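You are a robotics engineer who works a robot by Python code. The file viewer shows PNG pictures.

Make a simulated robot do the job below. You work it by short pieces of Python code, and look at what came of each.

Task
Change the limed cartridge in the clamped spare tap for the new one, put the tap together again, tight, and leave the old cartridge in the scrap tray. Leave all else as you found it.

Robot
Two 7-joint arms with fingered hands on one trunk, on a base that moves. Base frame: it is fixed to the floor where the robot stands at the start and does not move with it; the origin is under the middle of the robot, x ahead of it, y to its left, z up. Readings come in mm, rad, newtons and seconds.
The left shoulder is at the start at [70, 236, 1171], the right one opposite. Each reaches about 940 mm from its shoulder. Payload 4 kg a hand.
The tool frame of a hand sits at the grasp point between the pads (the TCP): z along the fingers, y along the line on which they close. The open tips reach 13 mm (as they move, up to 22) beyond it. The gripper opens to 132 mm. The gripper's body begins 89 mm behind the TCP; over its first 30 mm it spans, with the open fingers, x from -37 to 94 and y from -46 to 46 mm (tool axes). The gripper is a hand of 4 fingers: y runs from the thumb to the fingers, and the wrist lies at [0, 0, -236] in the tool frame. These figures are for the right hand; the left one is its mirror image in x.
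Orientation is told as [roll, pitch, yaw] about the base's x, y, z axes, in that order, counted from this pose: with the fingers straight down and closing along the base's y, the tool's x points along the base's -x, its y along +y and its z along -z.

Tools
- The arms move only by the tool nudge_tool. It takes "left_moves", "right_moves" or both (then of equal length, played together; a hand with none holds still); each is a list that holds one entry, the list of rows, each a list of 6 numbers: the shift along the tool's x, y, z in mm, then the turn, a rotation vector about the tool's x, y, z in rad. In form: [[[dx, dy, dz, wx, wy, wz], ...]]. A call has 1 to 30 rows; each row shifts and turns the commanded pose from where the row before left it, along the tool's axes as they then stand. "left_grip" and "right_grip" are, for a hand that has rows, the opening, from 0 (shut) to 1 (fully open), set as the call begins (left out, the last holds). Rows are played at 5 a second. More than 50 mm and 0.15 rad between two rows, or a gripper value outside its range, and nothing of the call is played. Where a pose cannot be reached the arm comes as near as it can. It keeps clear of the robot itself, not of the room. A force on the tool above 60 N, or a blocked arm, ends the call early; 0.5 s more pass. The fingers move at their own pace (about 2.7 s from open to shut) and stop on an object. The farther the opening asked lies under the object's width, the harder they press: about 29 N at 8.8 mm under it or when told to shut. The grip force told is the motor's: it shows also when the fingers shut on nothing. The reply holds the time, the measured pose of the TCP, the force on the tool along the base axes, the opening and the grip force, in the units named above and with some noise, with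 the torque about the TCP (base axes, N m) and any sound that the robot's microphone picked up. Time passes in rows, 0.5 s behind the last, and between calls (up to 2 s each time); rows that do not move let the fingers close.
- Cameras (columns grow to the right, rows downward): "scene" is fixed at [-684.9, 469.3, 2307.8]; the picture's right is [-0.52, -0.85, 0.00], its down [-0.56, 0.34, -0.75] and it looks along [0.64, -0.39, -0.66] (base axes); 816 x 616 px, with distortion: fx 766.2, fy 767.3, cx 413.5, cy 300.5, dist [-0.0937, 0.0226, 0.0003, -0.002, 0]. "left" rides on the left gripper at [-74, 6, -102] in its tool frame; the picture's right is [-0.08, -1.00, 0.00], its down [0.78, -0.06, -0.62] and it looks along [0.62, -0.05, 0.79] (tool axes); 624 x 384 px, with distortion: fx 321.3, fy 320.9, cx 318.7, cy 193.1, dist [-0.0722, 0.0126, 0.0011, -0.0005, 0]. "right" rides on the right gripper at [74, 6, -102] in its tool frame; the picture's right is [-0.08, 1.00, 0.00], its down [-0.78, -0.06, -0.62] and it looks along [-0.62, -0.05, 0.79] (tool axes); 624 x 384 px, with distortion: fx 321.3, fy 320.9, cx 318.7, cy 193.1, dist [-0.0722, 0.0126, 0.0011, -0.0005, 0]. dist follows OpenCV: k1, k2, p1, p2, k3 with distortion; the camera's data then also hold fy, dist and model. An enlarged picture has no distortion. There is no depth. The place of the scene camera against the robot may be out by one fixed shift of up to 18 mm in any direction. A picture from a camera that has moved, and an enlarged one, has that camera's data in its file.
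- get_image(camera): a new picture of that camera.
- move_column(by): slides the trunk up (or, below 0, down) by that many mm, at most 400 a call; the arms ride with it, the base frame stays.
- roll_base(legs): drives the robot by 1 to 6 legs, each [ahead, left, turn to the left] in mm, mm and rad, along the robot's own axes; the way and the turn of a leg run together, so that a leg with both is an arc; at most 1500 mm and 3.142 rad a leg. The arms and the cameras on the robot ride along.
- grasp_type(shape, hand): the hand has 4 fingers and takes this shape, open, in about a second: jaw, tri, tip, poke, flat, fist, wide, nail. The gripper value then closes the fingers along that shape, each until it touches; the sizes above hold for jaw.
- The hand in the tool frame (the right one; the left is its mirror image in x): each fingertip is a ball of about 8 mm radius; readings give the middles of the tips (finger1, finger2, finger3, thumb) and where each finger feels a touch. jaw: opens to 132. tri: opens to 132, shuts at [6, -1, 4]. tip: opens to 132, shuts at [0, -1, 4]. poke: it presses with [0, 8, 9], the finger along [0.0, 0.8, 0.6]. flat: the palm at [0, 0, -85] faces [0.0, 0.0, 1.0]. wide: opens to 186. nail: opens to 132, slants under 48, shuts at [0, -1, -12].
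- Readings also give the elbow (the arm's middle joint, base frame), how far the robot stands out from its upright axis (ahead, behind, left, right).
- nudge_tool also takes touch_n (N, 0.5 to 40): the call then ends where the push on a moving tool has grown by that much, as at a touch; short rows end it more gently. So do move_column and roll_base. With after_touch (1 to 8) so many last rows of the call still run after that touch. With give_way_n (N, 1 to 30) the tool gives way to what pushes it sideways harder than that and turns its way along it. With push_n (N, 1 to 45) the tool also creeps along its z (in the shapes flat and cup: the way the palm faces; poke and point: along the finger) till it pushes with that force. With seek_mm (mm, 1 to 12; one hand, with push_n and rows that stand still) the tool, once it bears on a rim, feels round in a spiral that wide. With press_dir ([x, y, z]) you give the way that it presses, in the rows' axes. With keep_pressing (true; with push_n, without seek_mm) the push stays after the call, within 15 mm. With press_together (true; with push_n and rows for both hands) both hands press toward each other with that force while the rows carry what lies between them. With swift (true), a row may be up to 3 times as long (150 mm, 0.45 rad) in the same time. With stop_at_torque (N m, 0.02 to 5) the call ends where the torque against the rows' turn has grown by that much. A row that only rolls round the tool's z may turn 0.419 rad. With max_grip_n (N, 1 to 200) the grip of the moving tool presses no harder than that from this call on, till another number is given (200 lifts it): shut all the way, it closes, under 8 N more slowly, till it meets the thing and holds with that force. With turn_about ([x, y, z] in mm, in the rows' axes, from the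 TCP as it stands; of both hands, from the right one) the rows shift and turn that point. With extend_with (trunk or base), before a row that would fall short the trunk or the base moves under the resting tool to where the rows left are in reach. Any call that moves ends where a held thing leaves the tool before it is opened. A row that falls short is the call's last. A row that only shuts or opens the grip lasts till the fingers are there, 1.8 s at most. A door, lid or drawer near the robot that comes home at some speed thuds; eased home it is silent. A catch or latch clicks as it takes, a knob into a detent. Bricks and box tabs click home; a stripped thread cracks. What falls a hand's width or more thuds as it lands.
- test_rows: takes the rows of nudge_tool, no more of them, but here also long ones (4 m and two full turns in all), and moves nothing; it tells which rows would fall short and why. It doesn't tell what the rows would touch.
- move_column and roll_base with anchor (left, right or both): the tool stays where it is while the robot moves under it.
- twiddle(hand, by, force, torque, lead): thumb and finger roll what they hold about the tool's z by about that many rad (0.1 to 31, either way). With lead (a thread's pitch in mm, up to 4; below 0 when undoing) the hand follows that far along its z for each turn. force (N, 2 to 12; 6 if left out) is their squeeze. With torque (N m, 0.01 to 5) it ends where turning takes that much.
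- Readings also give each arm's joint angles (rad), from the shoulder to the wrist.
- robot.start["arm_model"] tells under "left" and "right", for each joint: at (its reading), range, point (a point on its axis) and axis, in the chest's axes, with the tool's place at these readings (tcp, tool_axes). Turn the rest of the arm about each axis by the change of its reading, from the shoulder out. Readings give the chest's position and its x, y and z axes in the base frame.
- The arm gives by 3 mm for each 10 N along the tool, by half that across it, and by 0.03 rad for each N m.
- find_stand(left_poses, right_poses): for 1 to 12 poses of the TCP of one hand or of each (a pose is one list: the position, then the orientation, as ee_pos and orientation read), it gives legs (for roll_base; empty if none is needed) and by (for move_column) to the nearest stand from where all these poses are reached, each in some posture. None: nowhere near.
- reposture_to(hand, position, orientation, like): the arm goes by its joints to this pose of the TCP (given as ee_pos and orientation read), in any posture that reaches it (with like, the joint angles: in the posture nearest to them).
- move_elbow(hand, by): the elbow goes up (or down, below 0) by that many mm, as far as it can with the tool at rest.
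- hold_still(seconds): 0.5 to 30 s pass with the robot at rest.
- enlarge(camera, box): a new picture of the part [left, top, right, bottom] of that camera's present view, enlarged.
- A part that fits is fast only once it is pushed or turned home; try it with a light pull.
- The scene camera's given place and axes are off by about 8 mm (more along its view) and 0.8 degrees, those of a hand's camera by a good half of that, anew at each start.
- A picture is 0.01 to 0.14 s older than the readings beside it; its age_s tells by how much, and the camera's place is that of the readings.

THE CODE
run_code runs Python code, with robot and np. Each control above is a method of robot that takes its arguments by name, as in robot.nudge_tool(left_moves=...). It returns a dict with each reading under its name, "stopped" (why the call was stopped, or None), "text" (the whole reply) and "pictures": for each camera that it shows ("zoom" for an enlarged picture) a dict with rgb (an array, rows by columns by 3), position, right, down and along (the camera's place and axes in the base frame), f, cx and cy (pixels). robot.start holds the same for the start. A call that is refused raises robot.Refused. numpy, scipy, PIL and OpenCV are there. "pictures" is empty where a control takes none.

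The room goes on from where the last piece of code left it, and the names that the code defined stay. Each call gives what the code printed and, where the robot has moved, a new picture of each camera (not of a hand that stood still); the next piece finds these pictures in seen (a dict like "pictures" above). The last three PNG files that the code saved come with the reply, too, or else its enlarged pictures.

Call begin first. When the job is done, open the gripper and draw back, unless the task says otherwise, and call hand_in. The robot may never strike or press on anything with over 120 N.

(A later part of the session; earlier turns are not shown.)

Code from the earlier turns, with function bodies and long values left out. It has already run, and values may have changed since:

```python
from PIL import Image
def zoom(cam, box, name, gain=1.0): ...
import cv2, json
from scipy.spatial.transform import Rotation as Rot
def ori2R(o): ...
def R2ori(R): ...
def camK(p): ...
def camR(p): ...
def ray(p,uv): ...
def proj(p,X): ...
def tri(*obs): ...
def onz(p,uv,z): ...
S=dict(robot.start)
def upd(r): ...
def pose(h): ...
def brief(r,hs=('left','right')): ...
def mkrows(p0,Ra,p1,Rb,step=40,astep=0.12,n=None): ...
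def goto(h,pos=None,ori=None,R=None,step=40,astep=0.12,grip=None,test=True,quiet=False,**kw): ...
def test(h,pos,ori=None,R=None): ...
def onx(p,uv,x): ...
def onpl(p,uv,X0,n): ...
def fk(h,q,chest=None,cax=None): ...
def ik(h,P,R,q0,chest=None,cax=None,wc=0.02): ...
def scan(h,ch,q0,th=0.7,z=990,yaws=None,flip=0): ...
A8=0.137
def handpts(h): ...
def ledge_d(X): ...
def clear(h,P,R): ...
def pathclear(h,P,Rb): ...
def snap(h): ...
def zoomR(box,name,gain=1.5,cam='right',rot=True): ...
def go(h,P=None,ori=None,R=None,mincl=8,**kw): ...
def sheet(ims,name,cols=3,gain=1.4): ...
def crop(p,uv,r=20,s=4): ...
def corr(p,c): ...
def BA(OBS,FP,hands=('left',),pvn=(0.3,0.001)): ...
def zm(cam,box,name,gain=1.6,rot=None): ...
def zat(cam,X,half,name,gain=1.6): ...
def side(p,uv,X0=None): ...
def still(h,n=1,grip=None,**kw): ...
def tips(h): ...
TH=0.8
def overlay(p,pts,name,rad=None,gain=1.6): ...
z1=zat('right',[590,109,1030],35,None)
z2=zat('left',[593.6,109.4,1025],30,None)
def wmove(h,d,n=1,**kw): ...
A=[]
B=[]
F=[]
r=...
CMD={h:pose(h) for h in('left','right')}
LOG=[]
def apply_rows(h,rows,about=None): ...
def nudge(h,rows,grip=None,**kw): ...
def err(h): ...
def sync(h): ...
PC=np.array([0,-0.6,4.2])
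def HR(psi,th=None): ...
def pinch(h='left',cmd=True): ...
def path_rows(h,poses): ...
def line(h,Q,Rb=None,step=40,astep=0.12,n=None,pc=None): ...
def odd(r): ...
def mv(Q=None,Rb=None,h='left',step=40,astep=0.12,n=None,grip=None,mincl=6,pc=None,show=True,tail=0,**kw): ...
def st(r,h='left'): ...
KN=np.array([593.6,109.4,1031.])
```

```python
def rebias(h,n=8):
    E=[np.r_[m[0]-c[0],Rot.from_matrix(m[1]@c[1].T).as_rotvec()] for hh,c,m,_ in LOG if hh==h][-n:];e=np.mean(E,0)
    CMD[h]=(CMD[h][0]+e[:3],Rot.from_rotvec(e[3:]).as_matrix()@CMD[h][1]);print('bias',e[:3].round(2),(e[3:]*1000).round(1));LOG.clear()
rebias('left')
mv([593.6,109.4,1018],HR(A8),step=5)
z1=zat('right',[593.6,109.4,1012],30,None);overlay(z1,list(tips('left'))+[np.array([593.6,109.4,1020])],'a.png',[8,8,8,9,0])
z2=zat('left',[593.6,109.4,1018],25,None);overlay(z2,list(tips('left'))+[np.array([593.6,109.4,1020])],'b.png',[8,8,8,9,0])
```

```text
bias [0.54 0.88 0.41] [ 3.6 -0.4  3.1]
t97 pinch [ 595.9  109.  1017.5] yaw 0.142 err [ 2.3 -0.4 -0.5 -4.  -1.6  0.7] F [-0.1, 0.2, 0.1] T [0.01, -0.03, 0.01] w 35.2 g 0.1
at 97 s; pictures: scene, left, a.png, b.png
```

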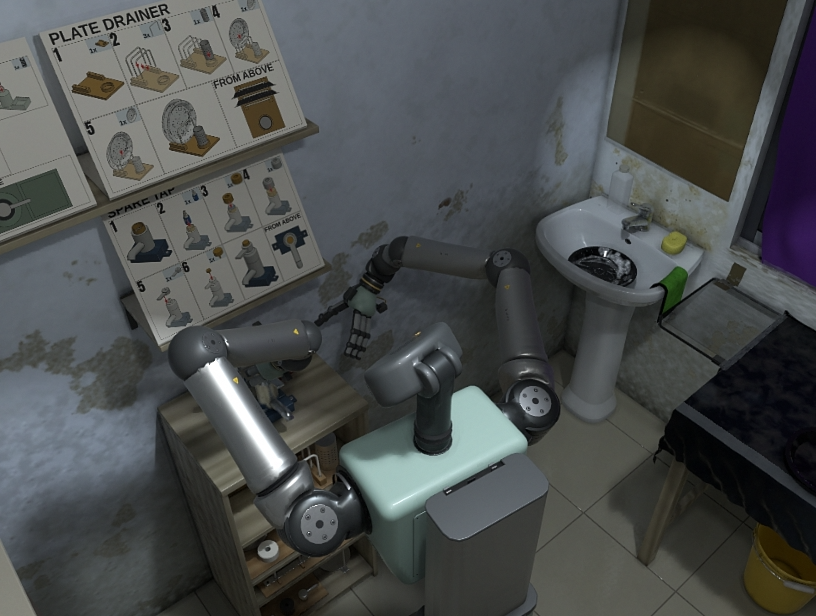

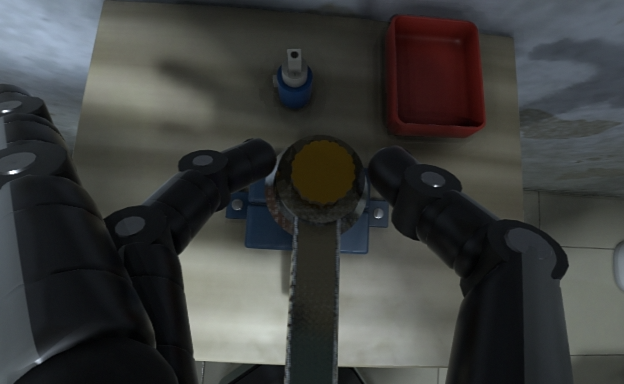

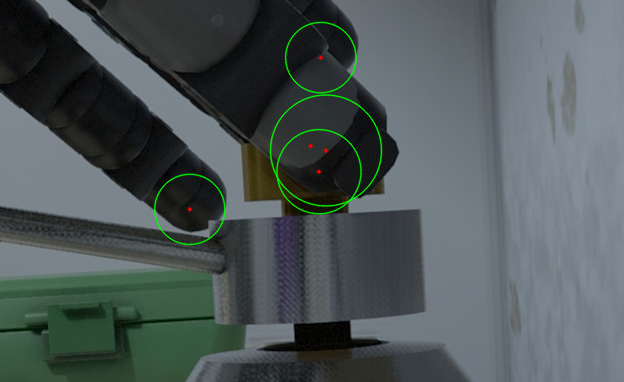

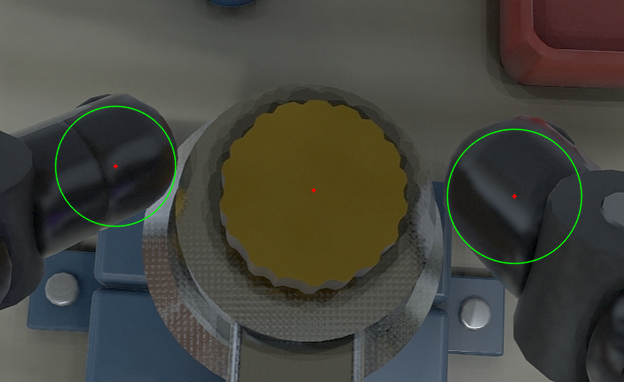

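```python
PC=np.array([-0.5,-0.6,4.7])
KN=np.array([593.4,109.4,1016.0])
mv(KN,HR(A8-0.75),astep=0.14)
r=still('left',4,grip=0.0,max_grip_n=15);st(r);print(r['text'])
z1=zat('right',[593.6,109.4,1012],30,'a.png')
z2=zat('left',[593.6,109.4,1018],25,'b.png')
```

```text
t98 pinch [ 594.5  110.7 1015.5] yaw -0.609 err [ 1.1  1.3 -0.5 -0.  -1.2  4.7] F [-0.3, -0.4, 0.8] T [0.0, 0.02, 0.04] w 35.2 g 0.1  
t101 pinch [ 594.6  110.7 1015.2] yaw -0.605 err [ 1.2  1.3 -0.8  1.1 -0.8  9.4] F [0.54, -0.05, -0.1] T [0.02, 0.03, 0.05] w 20.8 g 15.0  {'left_touch': [None, [0.3, 9.0, 4.9], None, [0.7, -16.3, 2.5]]}
t: 101.0
left_ee_pos: [591.9, 113.3, 1018.1]
left_orientation: [0.002, -0.8, -0.605]
left_force: [0.9, -0.1, -0.1]
left_mean force: [0.54, -0.05, -0.1]
left_ft_torque: [0.02, 0.03, 0.05]
left_width: 20.8
left_grasp_force: 15.0
left_shape: tip
left_fingertips: [[-22.6, 80.9, 2.5], [-0.2, 13.4, 4.9], [22.8, 79.9, 2.9], [0.5, -22.2, 2.7]]
left_touch: [-, [0.3, 9.0, 4.9], -, [0.7, -16.3, 2.5]]
left_joint angles: [2.224, 0.817, -2.182, 2.072, -0.609, -0.145, -2.513]
left_elbow: [256.0, 466.8, 1314.6]
right_ee_pos: [615.5, -99.3, 986.7]
right_orientation: [-0.01, -0.794, 1.716]
right_force: [0.2, 0.7, 0.5]
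right_mean force: [0.06, 0.09, 0.1]
right_ft_torque: [-0.01, -0.03, 0.01]
right_width: 131.9
right_grasp_force: 0.0
right_shape: jaw
right_fingertips: [[23.6, 73.7, 5.2], [0.0, 73.9, 5.6], [-23.3, 74.0, 5.0], [0.1, -75.7, 4.1]]
right_joint angles: [1.939, 0.572, -2.149, 1.278, -0.572, 0.99, -0.546]
right_elbow: [331.1, -404.1, 1264.9]
left joints allow a turn about the tool's z of: [0.524, -5.585]
trunk travel left (down, up): [-651.0, 289.0]
robot x, y, heading: [-31.1, -1.5, -0.001]
stands out: [733.0, 288.0, 551.0, 485.0]
chest position: [-27.8, -0.2, 1171.0]
chest axes: [[1.0, -0.0027, -0.0042], [0.0027, 1.0, -0.0001], [0.0042, 0.0001, 1.0]]
at 101 s; pictures: scene, left, a.png, b.png
```

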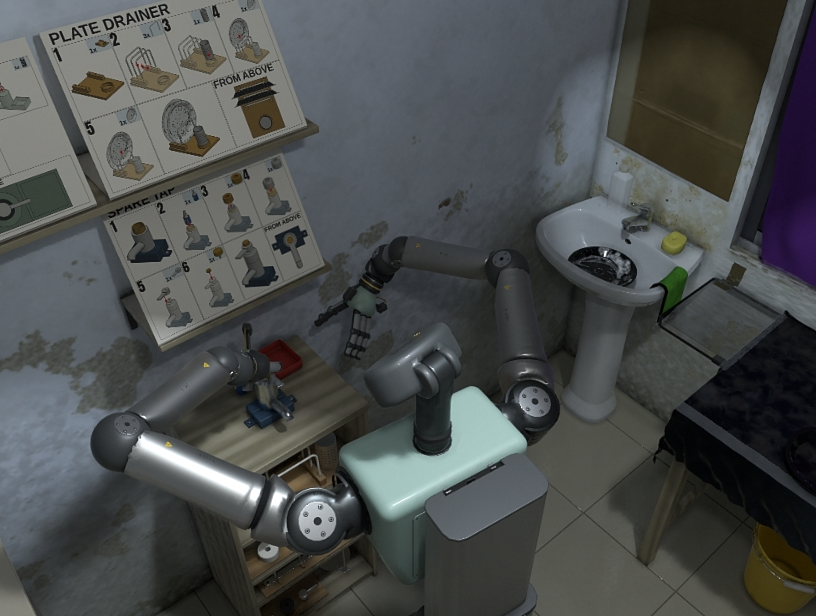

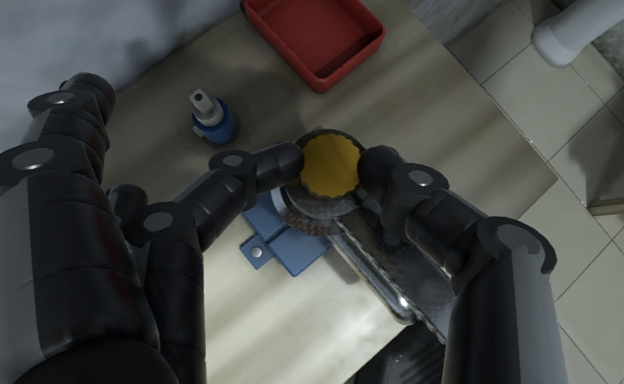

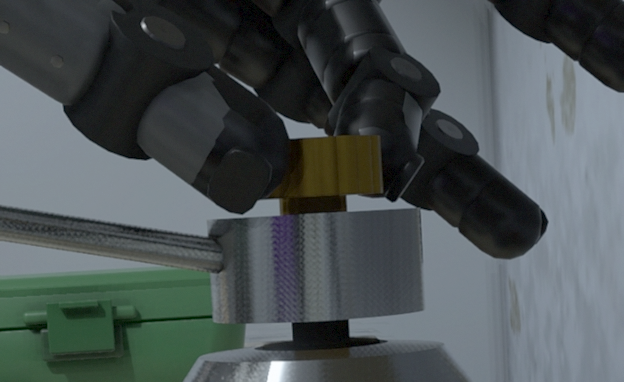

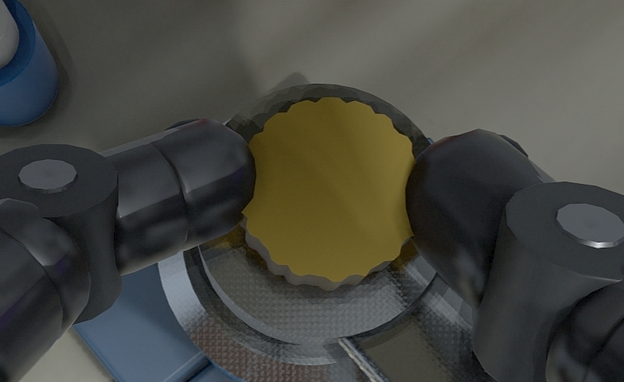

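```python
r=still('left',2,grip=0.0,max_grip_n=22);st(r)
ims=[zat('left',[593.6,109.4,1018],25,None)['rgb']]
for y in (-0.65,-0.55,-0.4,-0.1):
    r=mv(KN,HR(A8+y),astep=0.05,tail=2);ims.append(zat('left',[593.6,109.4,1018],25,None)['rgb'])
sheet(ims,'a.png',cols=3)
```

```text
t102 pinch [ 594.7  110.6 1015.2] yaw -0.603 err [ 1.3  1.2 -0.8  1.1 -0.8 11.4] F [0.75, -0.38, -0.09] T [0.0, 0.01, 0.05] w 20.7 g 22.2  {'left_touch': [None, [-0.2, 8.5, 5.0], None, [-0.2, -14.6, 3.1]]}
t102 pinch [ 594.3  110.5 1015.4] yaw -0.518 err [ 0.9  1.2 -0.6 -0.3 -3.3 -3.6] F [1.28, 0.57, -0.21] T [0.04, -0.03, -0.08] w 20.6 g 21.9  {'left_touch': [None, [-0.3, 10.2, 5.1], None, [-0.8, -14.7, 2.5]]}
t103 pinch [ 593.8  109.9 1015.3] yaw -0.412 err [ 0.4  0.5 -0.7  0.2 -1.2  1.7] F [0.13, 1.94, -0.01] T [0.03, -0.03, -0.1] w 20.7 g 21.9  {'left_touch': [None, [0.5, 10.2, 4.6], None, [1.0, -14.6, 2.9]]}
t105 pinch [ 593.6  110.  1015.3] yaw -0.262 err [ 0.2  0.6 -0.7 -1.2 -1.8  0.3] F [-0.96, 2.44, 0.12] T [0.07, 0.02, -0.06] w 20.7 g 21.7  {'left_touch': [None, [0.0, 10.4, 4.8], None, [-0.2, -15.7, 3.6]]}
t106 pinch [ 594.4  109.3 1016.5] yaw 0.032 err [ 0.9 -0.1  0.5  3.6 -4.9 -1.4] F [-1.12, 3.5, -0.1] T [0.13, 0.0, 0.0] w 20.7 g 22.3  {'left_touch': [None, [-0.6, 11.1, 4.9], None, [-0.1, -13.8, 1.9]]}
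at 106 s; pictures: scene, left, a.png
```

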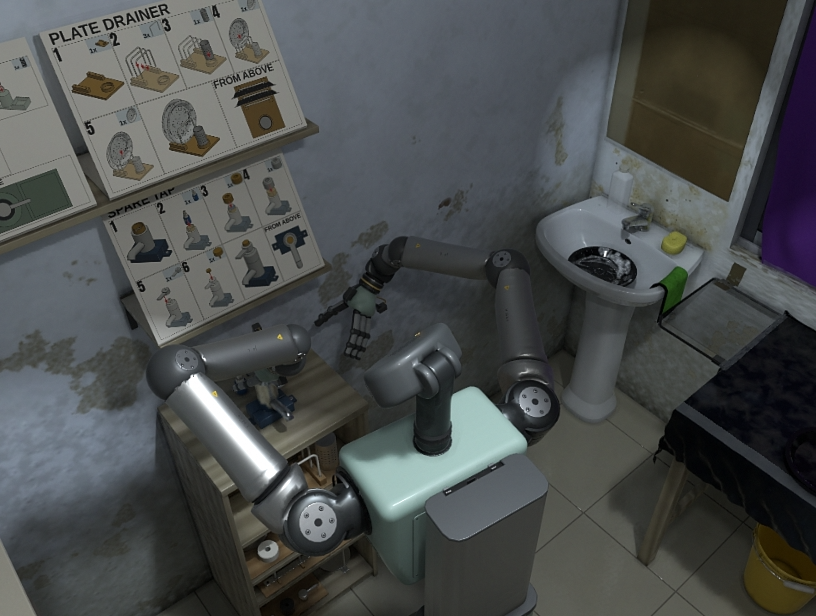

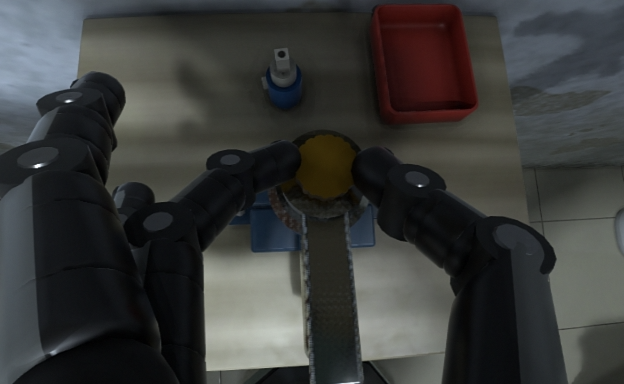

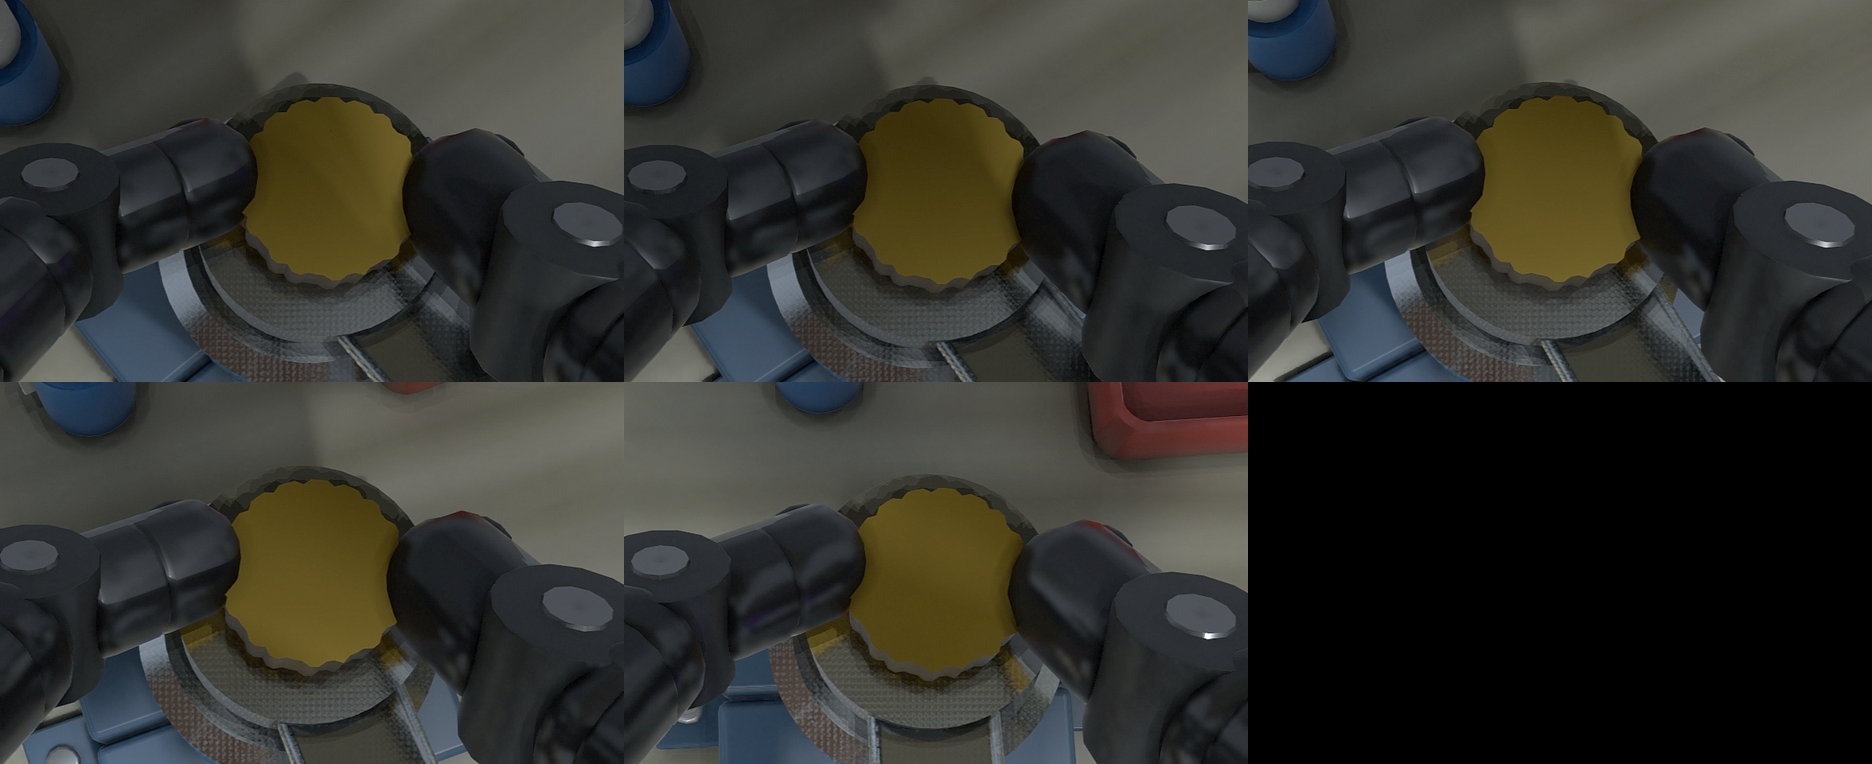

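```python
for y in (0.2,0.5,0.8):
    r=mv(KN+[0,0,0.1],HR(A8+y),astep=0.1,tail=3)
r=still('left',3,grip=33/132);st(r)
z1=zat('right',[593.6,109.4,1012],30,'a.png')
```

```text
t108 pinch [ 592.8  108.5 1014.9] yaw 0.343 err [-0.6 -0.9 -1.2  1.  -4.9  5.3] F [-1.01, 2.68, -0.06] T [0.09, 0.02, -0.01] w 20.6 g 21.8  {'left_touch': [None, [0.6, 11.1, 5.1], None, [0.5, -13.8, 1.5]]}
t109 pinch [ 593.4  109.5 1014.9] yaw 0.636 err [ 0.   0.  -1.2  5.1  2.5  4.7] F [-2.79, 4.45, 0.0] T [0.07, 0.04, -0.01] w 20.6 g 21.5  {'left_touch': [None, [0.3, 11.5, 5.3], None, [0.4, -13.9, 1.7]]}
t110 pinch [ 592.   108.1 1015.3] yaw 0.939 err [-1.4 -1.4 -0.8  2.5  3.4  6.3] F [-4.0, 4.71, -0.08] T [0.03, 0.1, 0.02] w 20.6 g 21.7  {'left_touch': [None, [0.2, 11.5, 4.8], None, [-0.3, -12.6, 2.3]]}
t113 pinch [ 592.2  111.4 1016.1] yaw 0.944 err [-1.2  1.9 -0.  -0.  -1.7  5.6] F [-0.46, 0.65, 0.2] T [0.01, -0.05, -0.01] w 32.4 g 0.1
at 113 s; pictures: scene, left, a.png
```

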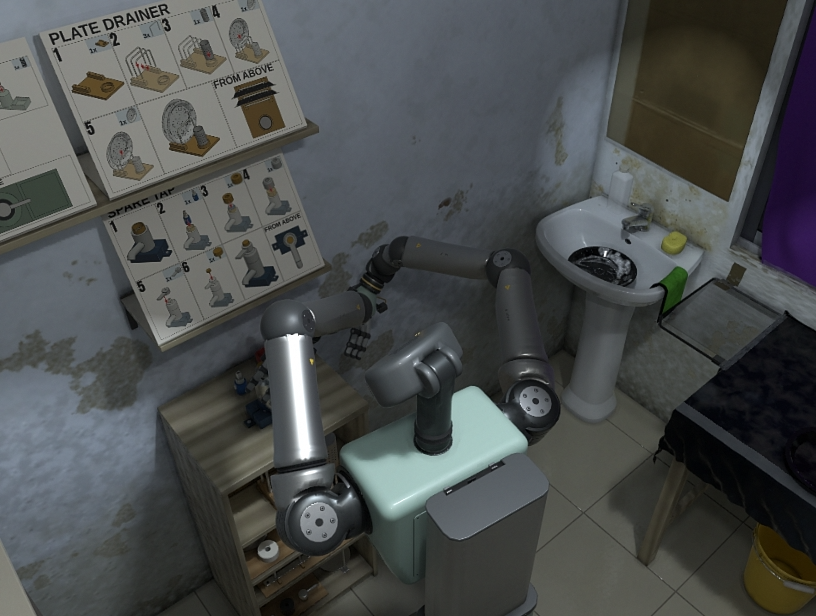

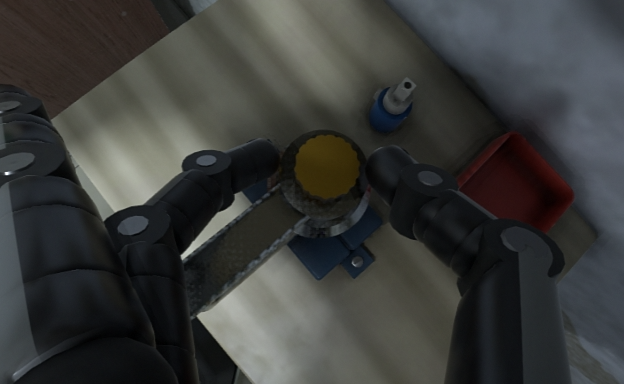

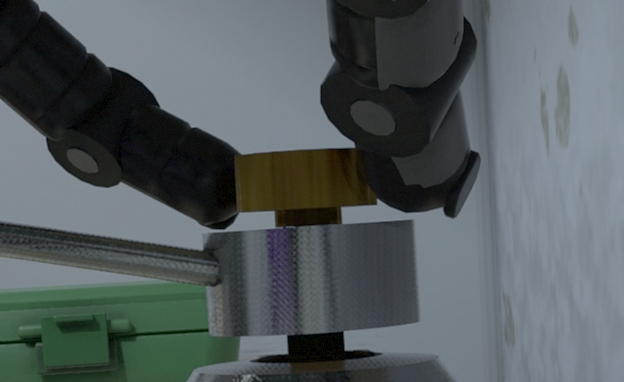

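```python
PC=np.array([-0.5,-1.5,4.7]);AXC=np.array([592.1,109.6])
def Qz(z): return np.array([AXC[0],AXC[1],z])
BOXK=[275,200,379,264]
def sideim(box=None): return zm('right',box or BOXK,None)['rgb']
def mf(r,h='left'): return np.array(r.get(h+'_mean force',r[h+'_force']))
def unscrew_stroke(z,wopen,gn,rise=0.4,pull=1.2,y0=-0.75,y1=0.8,astep=0.14):
    mv(Qz(z),HR(A8+y0),astep=0.145,show=False)
    r0=still('left',3,grip=0.0,max_grip_n=gn)
    r1=mv(Qz(z+rise),HR(A8+y1),astep=astep,tail=3,show=False)
    r2=mv(Qz(z+rise+pull),tail=3,show=False)
    print('w',r0['left_width'],'touch',[t for t in r0.get('left_touch',[]) if t],'F0',mf(r0),'F1',mf(r1),'T1',r1['left_ft_torque'],'Fpull',mf(r2),r1['stopped'] or '',{k:v for k,v in {**odd(r1),**odd(r2)}.items() if 'touch' not in k} or '')
    mv(Qz(z+rise),show=False)
    still('left',1,grip=wopen/132)
    return r1,r2
ims=[sideim()];z=1016.2
for i in range(3):
    unscrew_stroke(z,33,15);ims.append(sideim());z+=0.25
sheet(ims,'a.png',cols=2,gain=1.6)
```

```text
w 19.7 touch [[-0.5, 10.3, 5.1], [-0.1, -14.8, 3.9]] F0 [-0.46 -0.89 -0.05] F1 [-1.15  0.29 -0.09] T1 [0.01, 0.04, -0.03] Fpull [-1.59 -2.5  -2.2 ]  
w 19.7 touch [[0.7, 10.0, 5.2], [0.0, -14.8, 4.5]] F0 [ 0.2  -0.73  0.1 ] F1 [-2.01  2.35 -0.14] T1 [0.0, 0.06, -0.04] Fpull [-1.11  2.27 -0.39]  
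w 20.8 touch [[0.4, 9.0, 4.8], [-0.9, -15.6, 4.2]] F0 [ 0.2  -0.15  0.1 ] F1 [-2.62  4.15 -0.01] T1 [0.03, 0.09, 0.01] Fpull [-1.86  4.22 -1.64]
at 150 s; pictures: scene, a.png
```

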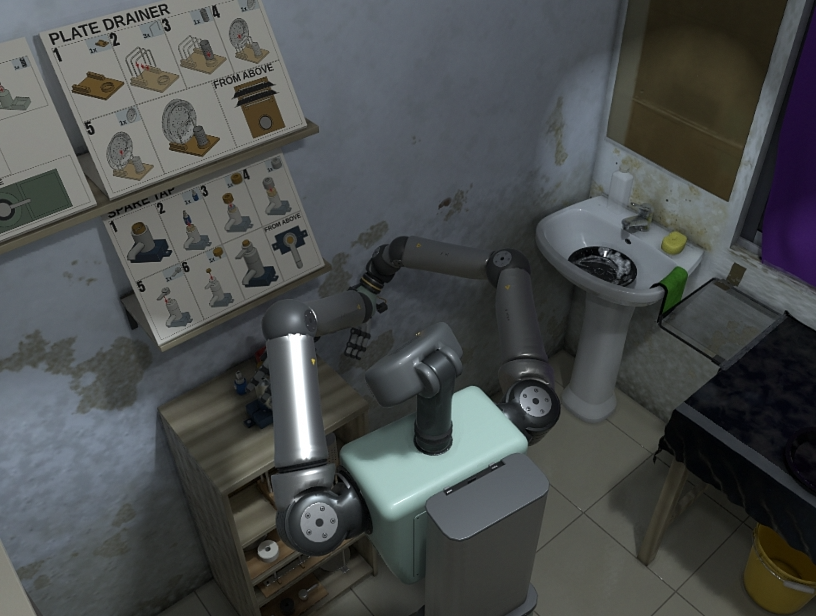

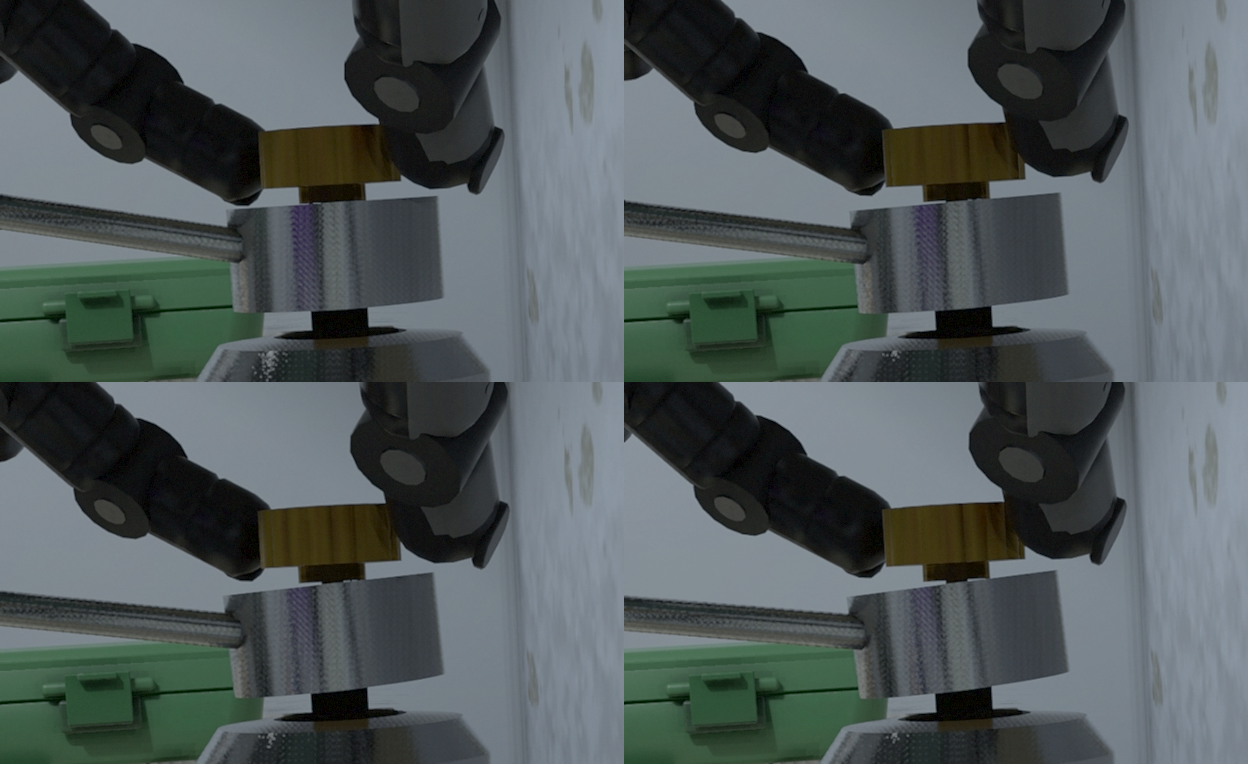

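```python
print([np.r_[m[0]-c[0]].round(1) for hh,c,m,_ in LOG if hh=='left'][-18:])
ims=[];NS=4
for i in range(4):
    r1,r2=unscrew_stroke(z,33,12,pull=1.5);ims.append(sideim());z+=0.25;NS+=1;print(err('left'))
sheet(ims,'a.png',cols=2,gain=1.6)
```

```text
[array([ 0.1, -0.2, -0.9]), array([-0.1, -1.3, -1.3]), array([ 0.8, -1.3,  0.6]), array([ 0.9, -1.2, -0.4]), array([ 0.8, -1.2,  0.7]), array([0.5, 0.3, 0.9]), array([ 1.2,  1. , -0.9]), array([ 1.3, -0.1, -0.7]), array([ 1.7, -1.3,  0.7]), array([ 1.6, -1.4, -0.4]), array([ 1.7, -1.3,  0.6]), array([ 0.3, -0.3, -0.2]), array([ 2.9,  0.7, -0.2]), array([ 3.2,  0.6, -0.6]), array([0. , 0.9, 0.3]), array([-0.1,  0.9, -0.7]), array([0.1, 0.8, 0.2]), array([ 0.8,  1.3, -0.6])]
w 20.1 touch [[2.1, 10.4, 8.1], [1.8, -16.6, 2.8]] F0 [ 0.8  -0.31 -0.05] F1 [ 0.05  5.13 -0.44] T1 [0.09, 0.03, -0.1] Fpull [-0.13  4.84 -2.39]  
[ 4.3  2.7 -1.1  1.6  2.3 11.9]
w 20.8 touch [[1.6, 9.4, 6.5], [-0.5, -17.0, 3.1]] F0 [ 0.64 -0.18 -0.01] F1 [-2.71  5.94  0.22] T1 [0.1, 0.03, -0.09] Fpull [-2.84  5.57 -1.74]  
[ 2.5  4.9 -0.8 -3.3 -4.5 14.3]
w 20.4 touch [[2.1, 9.1, 6.6], [-0.6, -17.5, 3.3]] F0 [ 0.96 -0.18  0.01] F1 [-1.07  7.55  0.38] T1 [0.05, -0.02, -0.03] Fpull [-1.68  7.09 -1.05]  
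[ 2.6  5.4 -3.1  3.6 -1.8 13.7]
w 19.9 touch [[2.7, 7.8, 7.9], [0.1, -17.6, 2.1]] F0 [0.35 0.13 0.1 ] F1 [-2.9   9.53  0.58] T1 [0.05, 0.07, -0.02] Fpull [-3.29 10.37 -0.97]  
[ 2.4  7.4 -0.5 -5.7 -4.5 11.8]
at 203 s; pictures: scene, left, a.png
```

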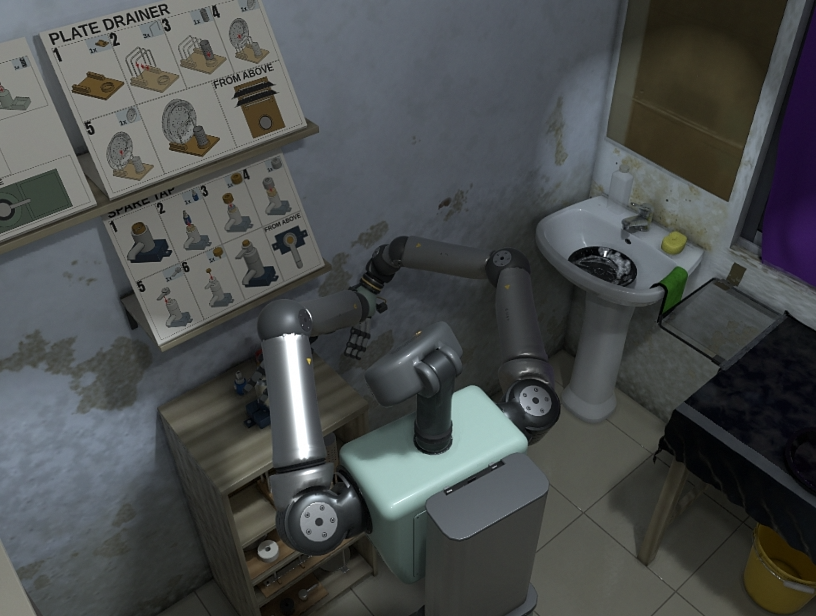

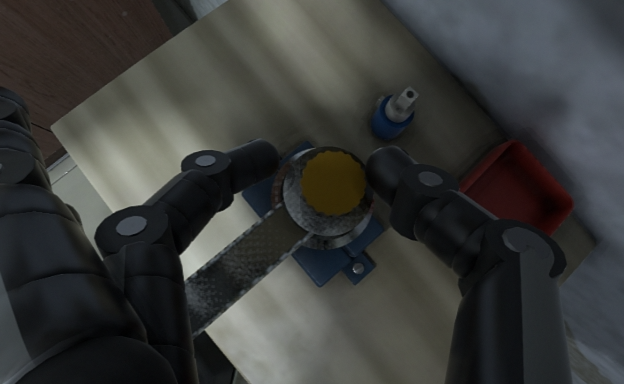

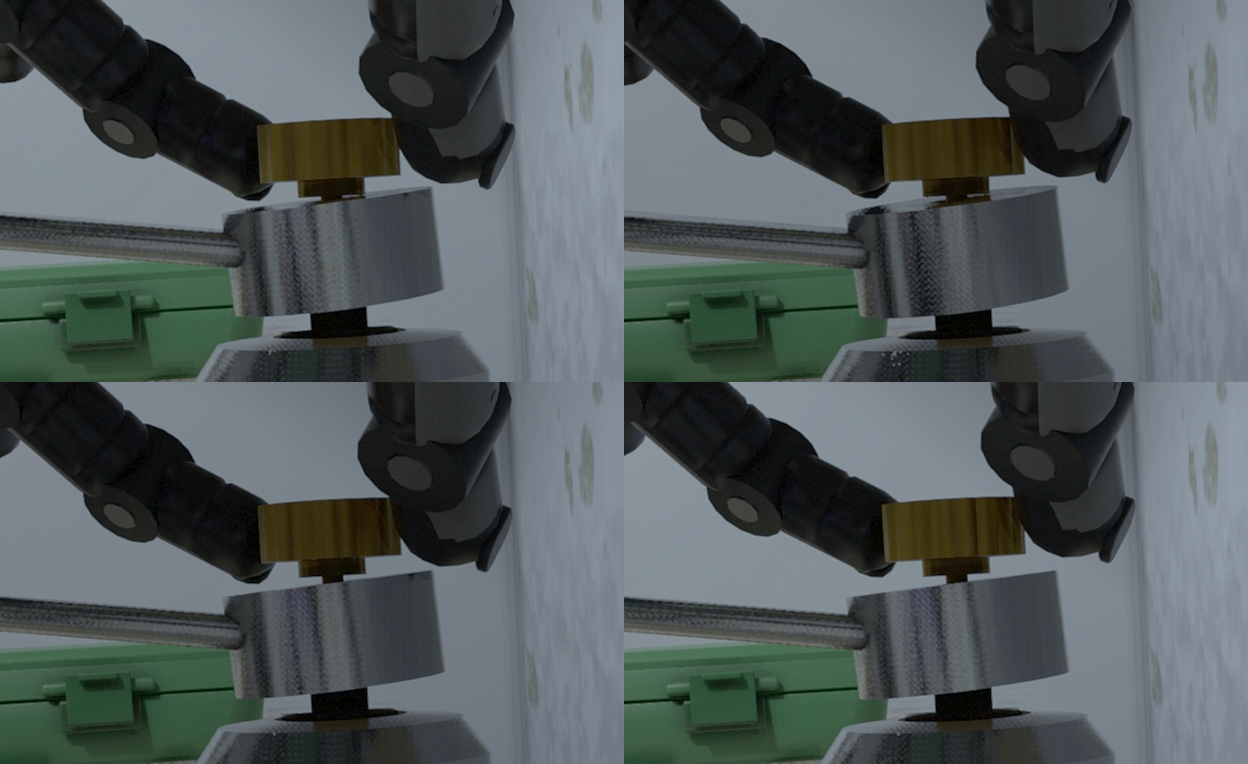

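```python
E=[(np.r_[m[0]-c[0]].round(1),round(R2ori(c[1])[2],2),r['left_width'],(1000*Rot.from_matrix(m[1]@c[1].T).as_rotvec()).round()) for hh,c,m,r in LOG if hh=='left']
for e in E[-30:]:print(*e)
keep=CMD['left']
CMD['left']=(Qz(1016)-HR(A8+0.8)@PC,HR(A8+0.8));s0=CMD['left']
ra=path_rows('left',line('left',Qz(1016),HR(A8-0.75),astep=0.145));apply_rows('left',ra)
rb=path_rows('left',line('left',Qz(1016.4),HR(A8+0.8),astep=0.14));CMD['left']=keep
print(ra[0],rb[0])
for f in(0,0.5,1):
    P,R_=s0[0].copy(),s0[1]
    for w in ra+rb:
        P=P+R_@Rot.from_rotvec(np.array(w[3:])*f).as_matrix()@np.array(w[:3]);R_=R_@Rot.from_rotvec(w[3:]).as_matrix()
    print(f,P-s0[0])
```

```text
[ 2.9  0.7 -0.2] -0.61 33.6 [ 1. -3. 12.]
[ 3.2  0.6 -0.6] -0.61 20.8 [ 1. -3. 13.]
[0.  0.9 0.3] 0.94 21.1 [-2. -2.  9.]
[-0.1  0.9 -0.7] 0.94 21.1 [-1. -1. 11.]
[0.1 0.8 0.2] 0.94 21.1 [-2. -1. 11.]
[ 0.8  1.3 -0.6] 0.94 32.6 [ 4. -3. 11.]
[ 2.6 -0.7 -2.7] -0.61 33.0 [-3.  1.  8.]
[ 2.4 -0.9 -2.5] -0.61 20.1 [ 1. -1. 12.]
[ 2.2  2.  -1.2] 0.94 18.9 [-0. -5.  7.]
[ 2.2  1.9 -2.5] 0.94 18.9 [ 1. -3. 10.]
[ 2.3  2.  -1.2] 0.94 18.9 [-0. -4.  8.]
[ 4.3  2.7 -1.1] 0.94 33.1 [ 2.  2. 12.]
[ 3.1  0.7 -0.4] -0.61 33.2 [-5. -6.  7.]
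[ 3.3  1.6 -0.3] -0.61 20.8 [-4. -7.  7.]
[ 3.   1.2 -0.6] 0.94 19.0 [ 2. -3. 13.]
[ 2.8  1.3 -2. ] 0.94 19.0 [-1. -1. 12.]
[ 2.9  1.3 -0.6] 0.94 19.0 [ 2. -3. 12.]
[ 2.5  4.9 -0.8] 0.94 33.9 [-3. -5. 14.]
[ 5.2 -0.5 -2.7] -0.61 34.0 [-4. -5. 10.]
[ 5.5 -0.4 -2.6] -0.61 20.4 [-2. -5. 13.]
[ 3.   3.5 -2.4] 0.94 19.5 [ 2. -4. 14.]
[ 3.   3.5 -3.6] 0.94 19.4 [-0. -2. 14.]
[ 3.   3.5 -2.2] 0.94 19.4 [-0. -2. 14.]
[ 2.6  5.4 -3.1] 0.94 33.5 [ 4. -2. 14.]
[ 4.4  0.6 -2.4] -0.61 32.9 [-3. -1. 12.]
[ 4.8  0.8 -2.5] -0.61 19.9 [-3. -5. 14.]
[ 4.5  3.1 -1.2] 0.94 18.1 [-0. -1. 16.]
[ 4.4  3.  -2.3] 0.94 17.7 [-1.  0. 16.]
[ 4.5  3.1 -1.1] 0.94 17.7 [-1.  0. 16.]
[ 2.4  7.4 -0.5] 0.94 34.5 [-6. -4. 12.]
[-0.17245865554118278, 0.5075717415811951, 0.17757008124226922, 0.10108199462675095, -2.871787707299618e-17, 0.09817230904437331] [0.08911007485353717, -0.4916512294927922, -0.1395953088798773, -0.09265849507452177, 1.2481318443403632e-16, -0.08999128329067559]
0 [0.  0.  0.4]
0.5 [ 0.738 -0.168  0.4  ]
1 [ 1.473 -0.34   0.4  ]
at 203 s; pictures: none, as the robot has not moved
```

```python
def resync(h='left',n=2,show=False):
    Lh=[x for x in LOG if x[0]==h][-n:]
    e=np.mean([np.r_[m[0]-c[0],Rot.from_matrix(m[1]@c[1].T).as_rotvec()] for hh,c,m,_ in Lh],0)
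    CMD[h]=(CMD[h][0]+e[:3],Rot.from_rotvec(e[3:]).as_matrix()@CMD[h][1])
    if show:print('bias',e[:3].round(1),(e[3:]*1000).round(1))
    LOG[:]=[x for x in LOG if x[0]!=h];return e
AXC=np.array([593.0,109.4]);PC=np.array([-0.5,-1.5,4.7])
def back_swing(z,y0,ymid=0.0):
    # hand is open; one reading is in LOG already
    resync('left',1)
    mv(Qz(z),HR(A8+ymid),astep=0.145,show=False)
    mv(Qz(z),HR(A8+y0*0.8),astep=0.145,show=False)
    e=resync('left',2)
    mv(Qz(z),HR(A8+y0),astep=0.145,show=False)
    return e
def notouch(r): return {k:v for k,v in odd(r).items() if 'touch' not in k}
def tch(r): return [t for t in r.get('left_touch',[]) if t]
def unscrew_stroke(z,wopen,gn,rise=0.4,pull=2.0,y0=-0.75,y1=0.8,astep=0.14,thr=-0.8):
    e=back_swing(z,y0)
    r0=still('left',3,grip=0.0,max_grip_n=gn)
    r1=mv(Qz(z+rise),HR(A8+y1),astep=astep,tail=3,show=False)
    r2=mv(Qz(z+rise+pull),tail=4,show=False)
    print('w',r0['left_width'],'touch',tch(r0),'F1',mf(r1),'T1',r1['left_ft_torque'],'Fpull',mf(r2),r1['stopped'] or '',{**notouch(r1),**notouch(r2)} or '')
    if mf(r2)[2]>thr:
        r2=mv(Qz(z+rise+pull+1.5),tail=4,show=False);print('   more',mf(r2))
        if mf(r2)[2]>thr: print('FREE?');return True
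    mv(Qz(z+rise),show=False)
    still('left',1,grip=wopen/132)
    return False
ims=[];z=1017.8
for i in range(4):
    fr=unscrew_stroke(z,34,12);ims.append(sideim());z+=0.22;NS+=1
    if fr:break
sheet(ims,'a.png',cols=2,gain=1.6)
```

```text
w 21.4 touch [[1.0, 11.5, 6.0], [0.0, -14.3, 3.1]] F1 [3.24 2.77 0.81] T1 [0.03, -0.01, 0.0] Fpull [3.29 2.5  0.17]  
   more [ 1.59  3.33 -2.23]
w 21.4 touch [[0.4, 9.3, 4.4], [-0.4, -15.7, 4.9]] F1 [-2.46  3.01  1.52] T1 [0.05, 0.0, -0.03] Fpull [-3.32  2.58 -2.26]  
w 19.7 touch [[0.1, 10.0, 4.5], [-1.5, -14.9, 3.5]] F1 [-3.08 -0.43  1.86] T1 [-0.03, 0.03, -0.01] Fpull [-1.96 -1.17 -1.19]  
w 21.6 touch [[0.7, 11.9, 3.6], [1.4, -12.7, 3.4]] F1 [0.81 3.59 0.56] T1 [0.01, 0.01, -0.01] Fpull [ 0.78  3.03 -3.41]
at 260 s; pictures: scene, left, a.png
```

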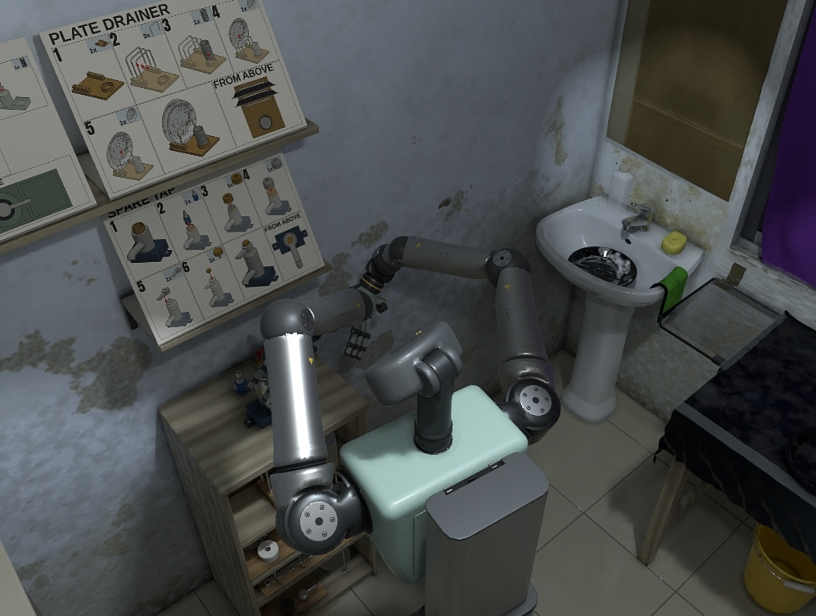

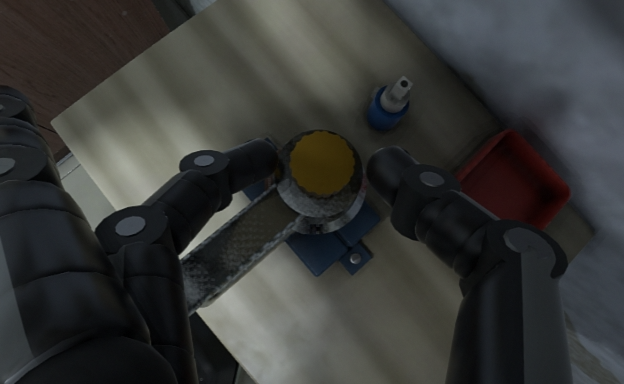

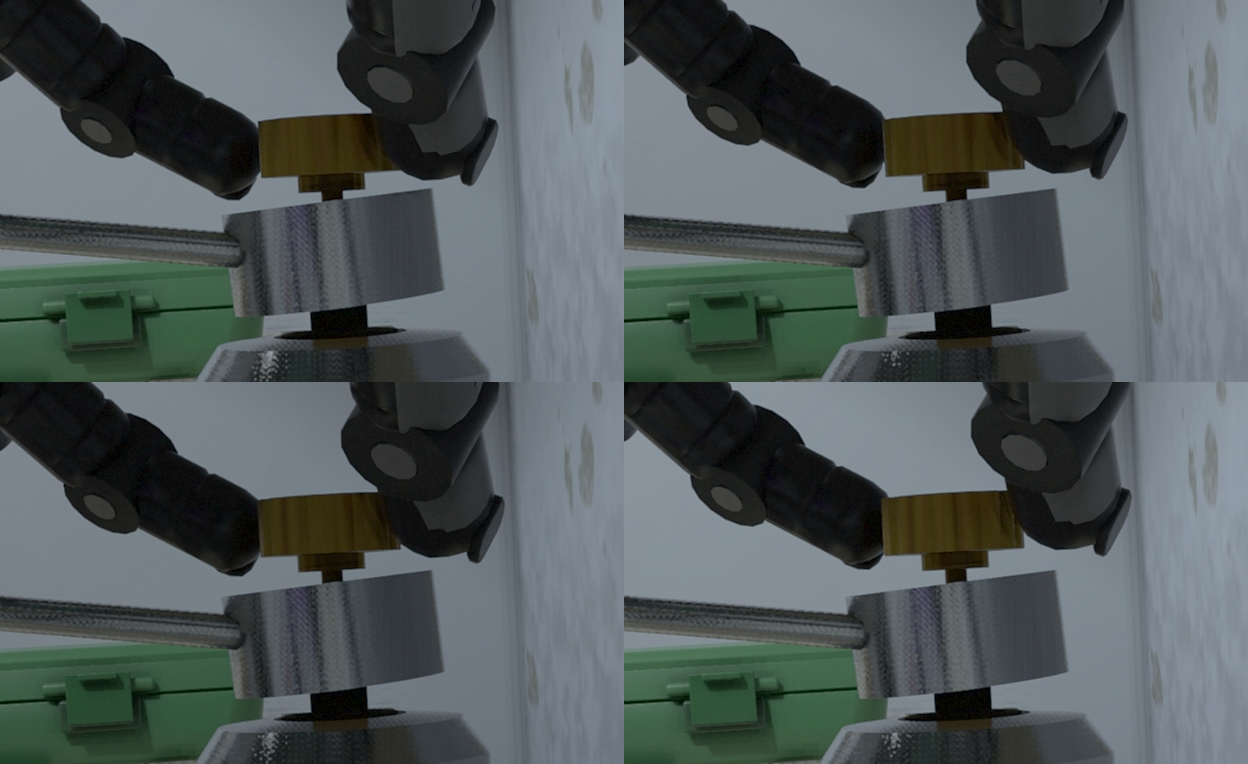

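```python
ims=[]
for i in range(6):
    fr=unscrew_stroke(z,34,12,pull=2.5);ims.append(sideim());z+=0.25;NS+=1
    if fr:break
print(NS,z)
sheet(ims,'a.png',cols=3,gain=1.6)
```

```text
w 20.7 touch [[-0.2, 10.1, 5.5], [0.7, -15.5, 3.9]] F1 [-0.01  3.05 -0.13] T1 [0.03, 0.03, -0.02] Fpull [-1.05  2.04 -3.02]  
w 20.5 touch [[-0.1, 10.4, 4.1], [0.6, -14.6, 3.4]] F1 [-1.61  1.09  0.67] T1 [0.03, 0.01, -0.01] Fpull [-1.68  1.87 -4.65]  
w 21.3 touch [[-0.1, 10.5, 4.9], [-0.9, -13.9, 4.3]] F1 [-0.36  0.5   1.07] T1 [0.02, 0.01, 0.0] Fpull [-1.85  1.2  -2.7 ]  
w 21.8 touch [[0.4, 10.8, 4.9], [-0.9, -14.2, 4.1]] F1 [-2.59 -0.07  0.04] T1 [0.0, 0.02, 0.02] Fpull [-3.23 -0.31 -3.2 ]  
w 21.4 touch [[-0.1, 11.2, 5.3], [0.0, -13.2, 3.5]] F1 [1.06 2.36 0.72] T1 [0.02, -0.01, 0.02] Fpull [ 1.78  2.51 -1.5 ]  
w 20.6 touch [[-0.1, 12.4, 4.6], [0.3, -13.6, 2.7]] F1 [ 0.45  0.94 -0.24] T1 [-0.01, -0.01, -0.03] Fpull [-0.04 -0.01 -0.42]  
   more [-0.07  0.4  -0.58]
FREE?
18 1020.1800000000001
at 340 s; pictures: scene, left, a.png
```

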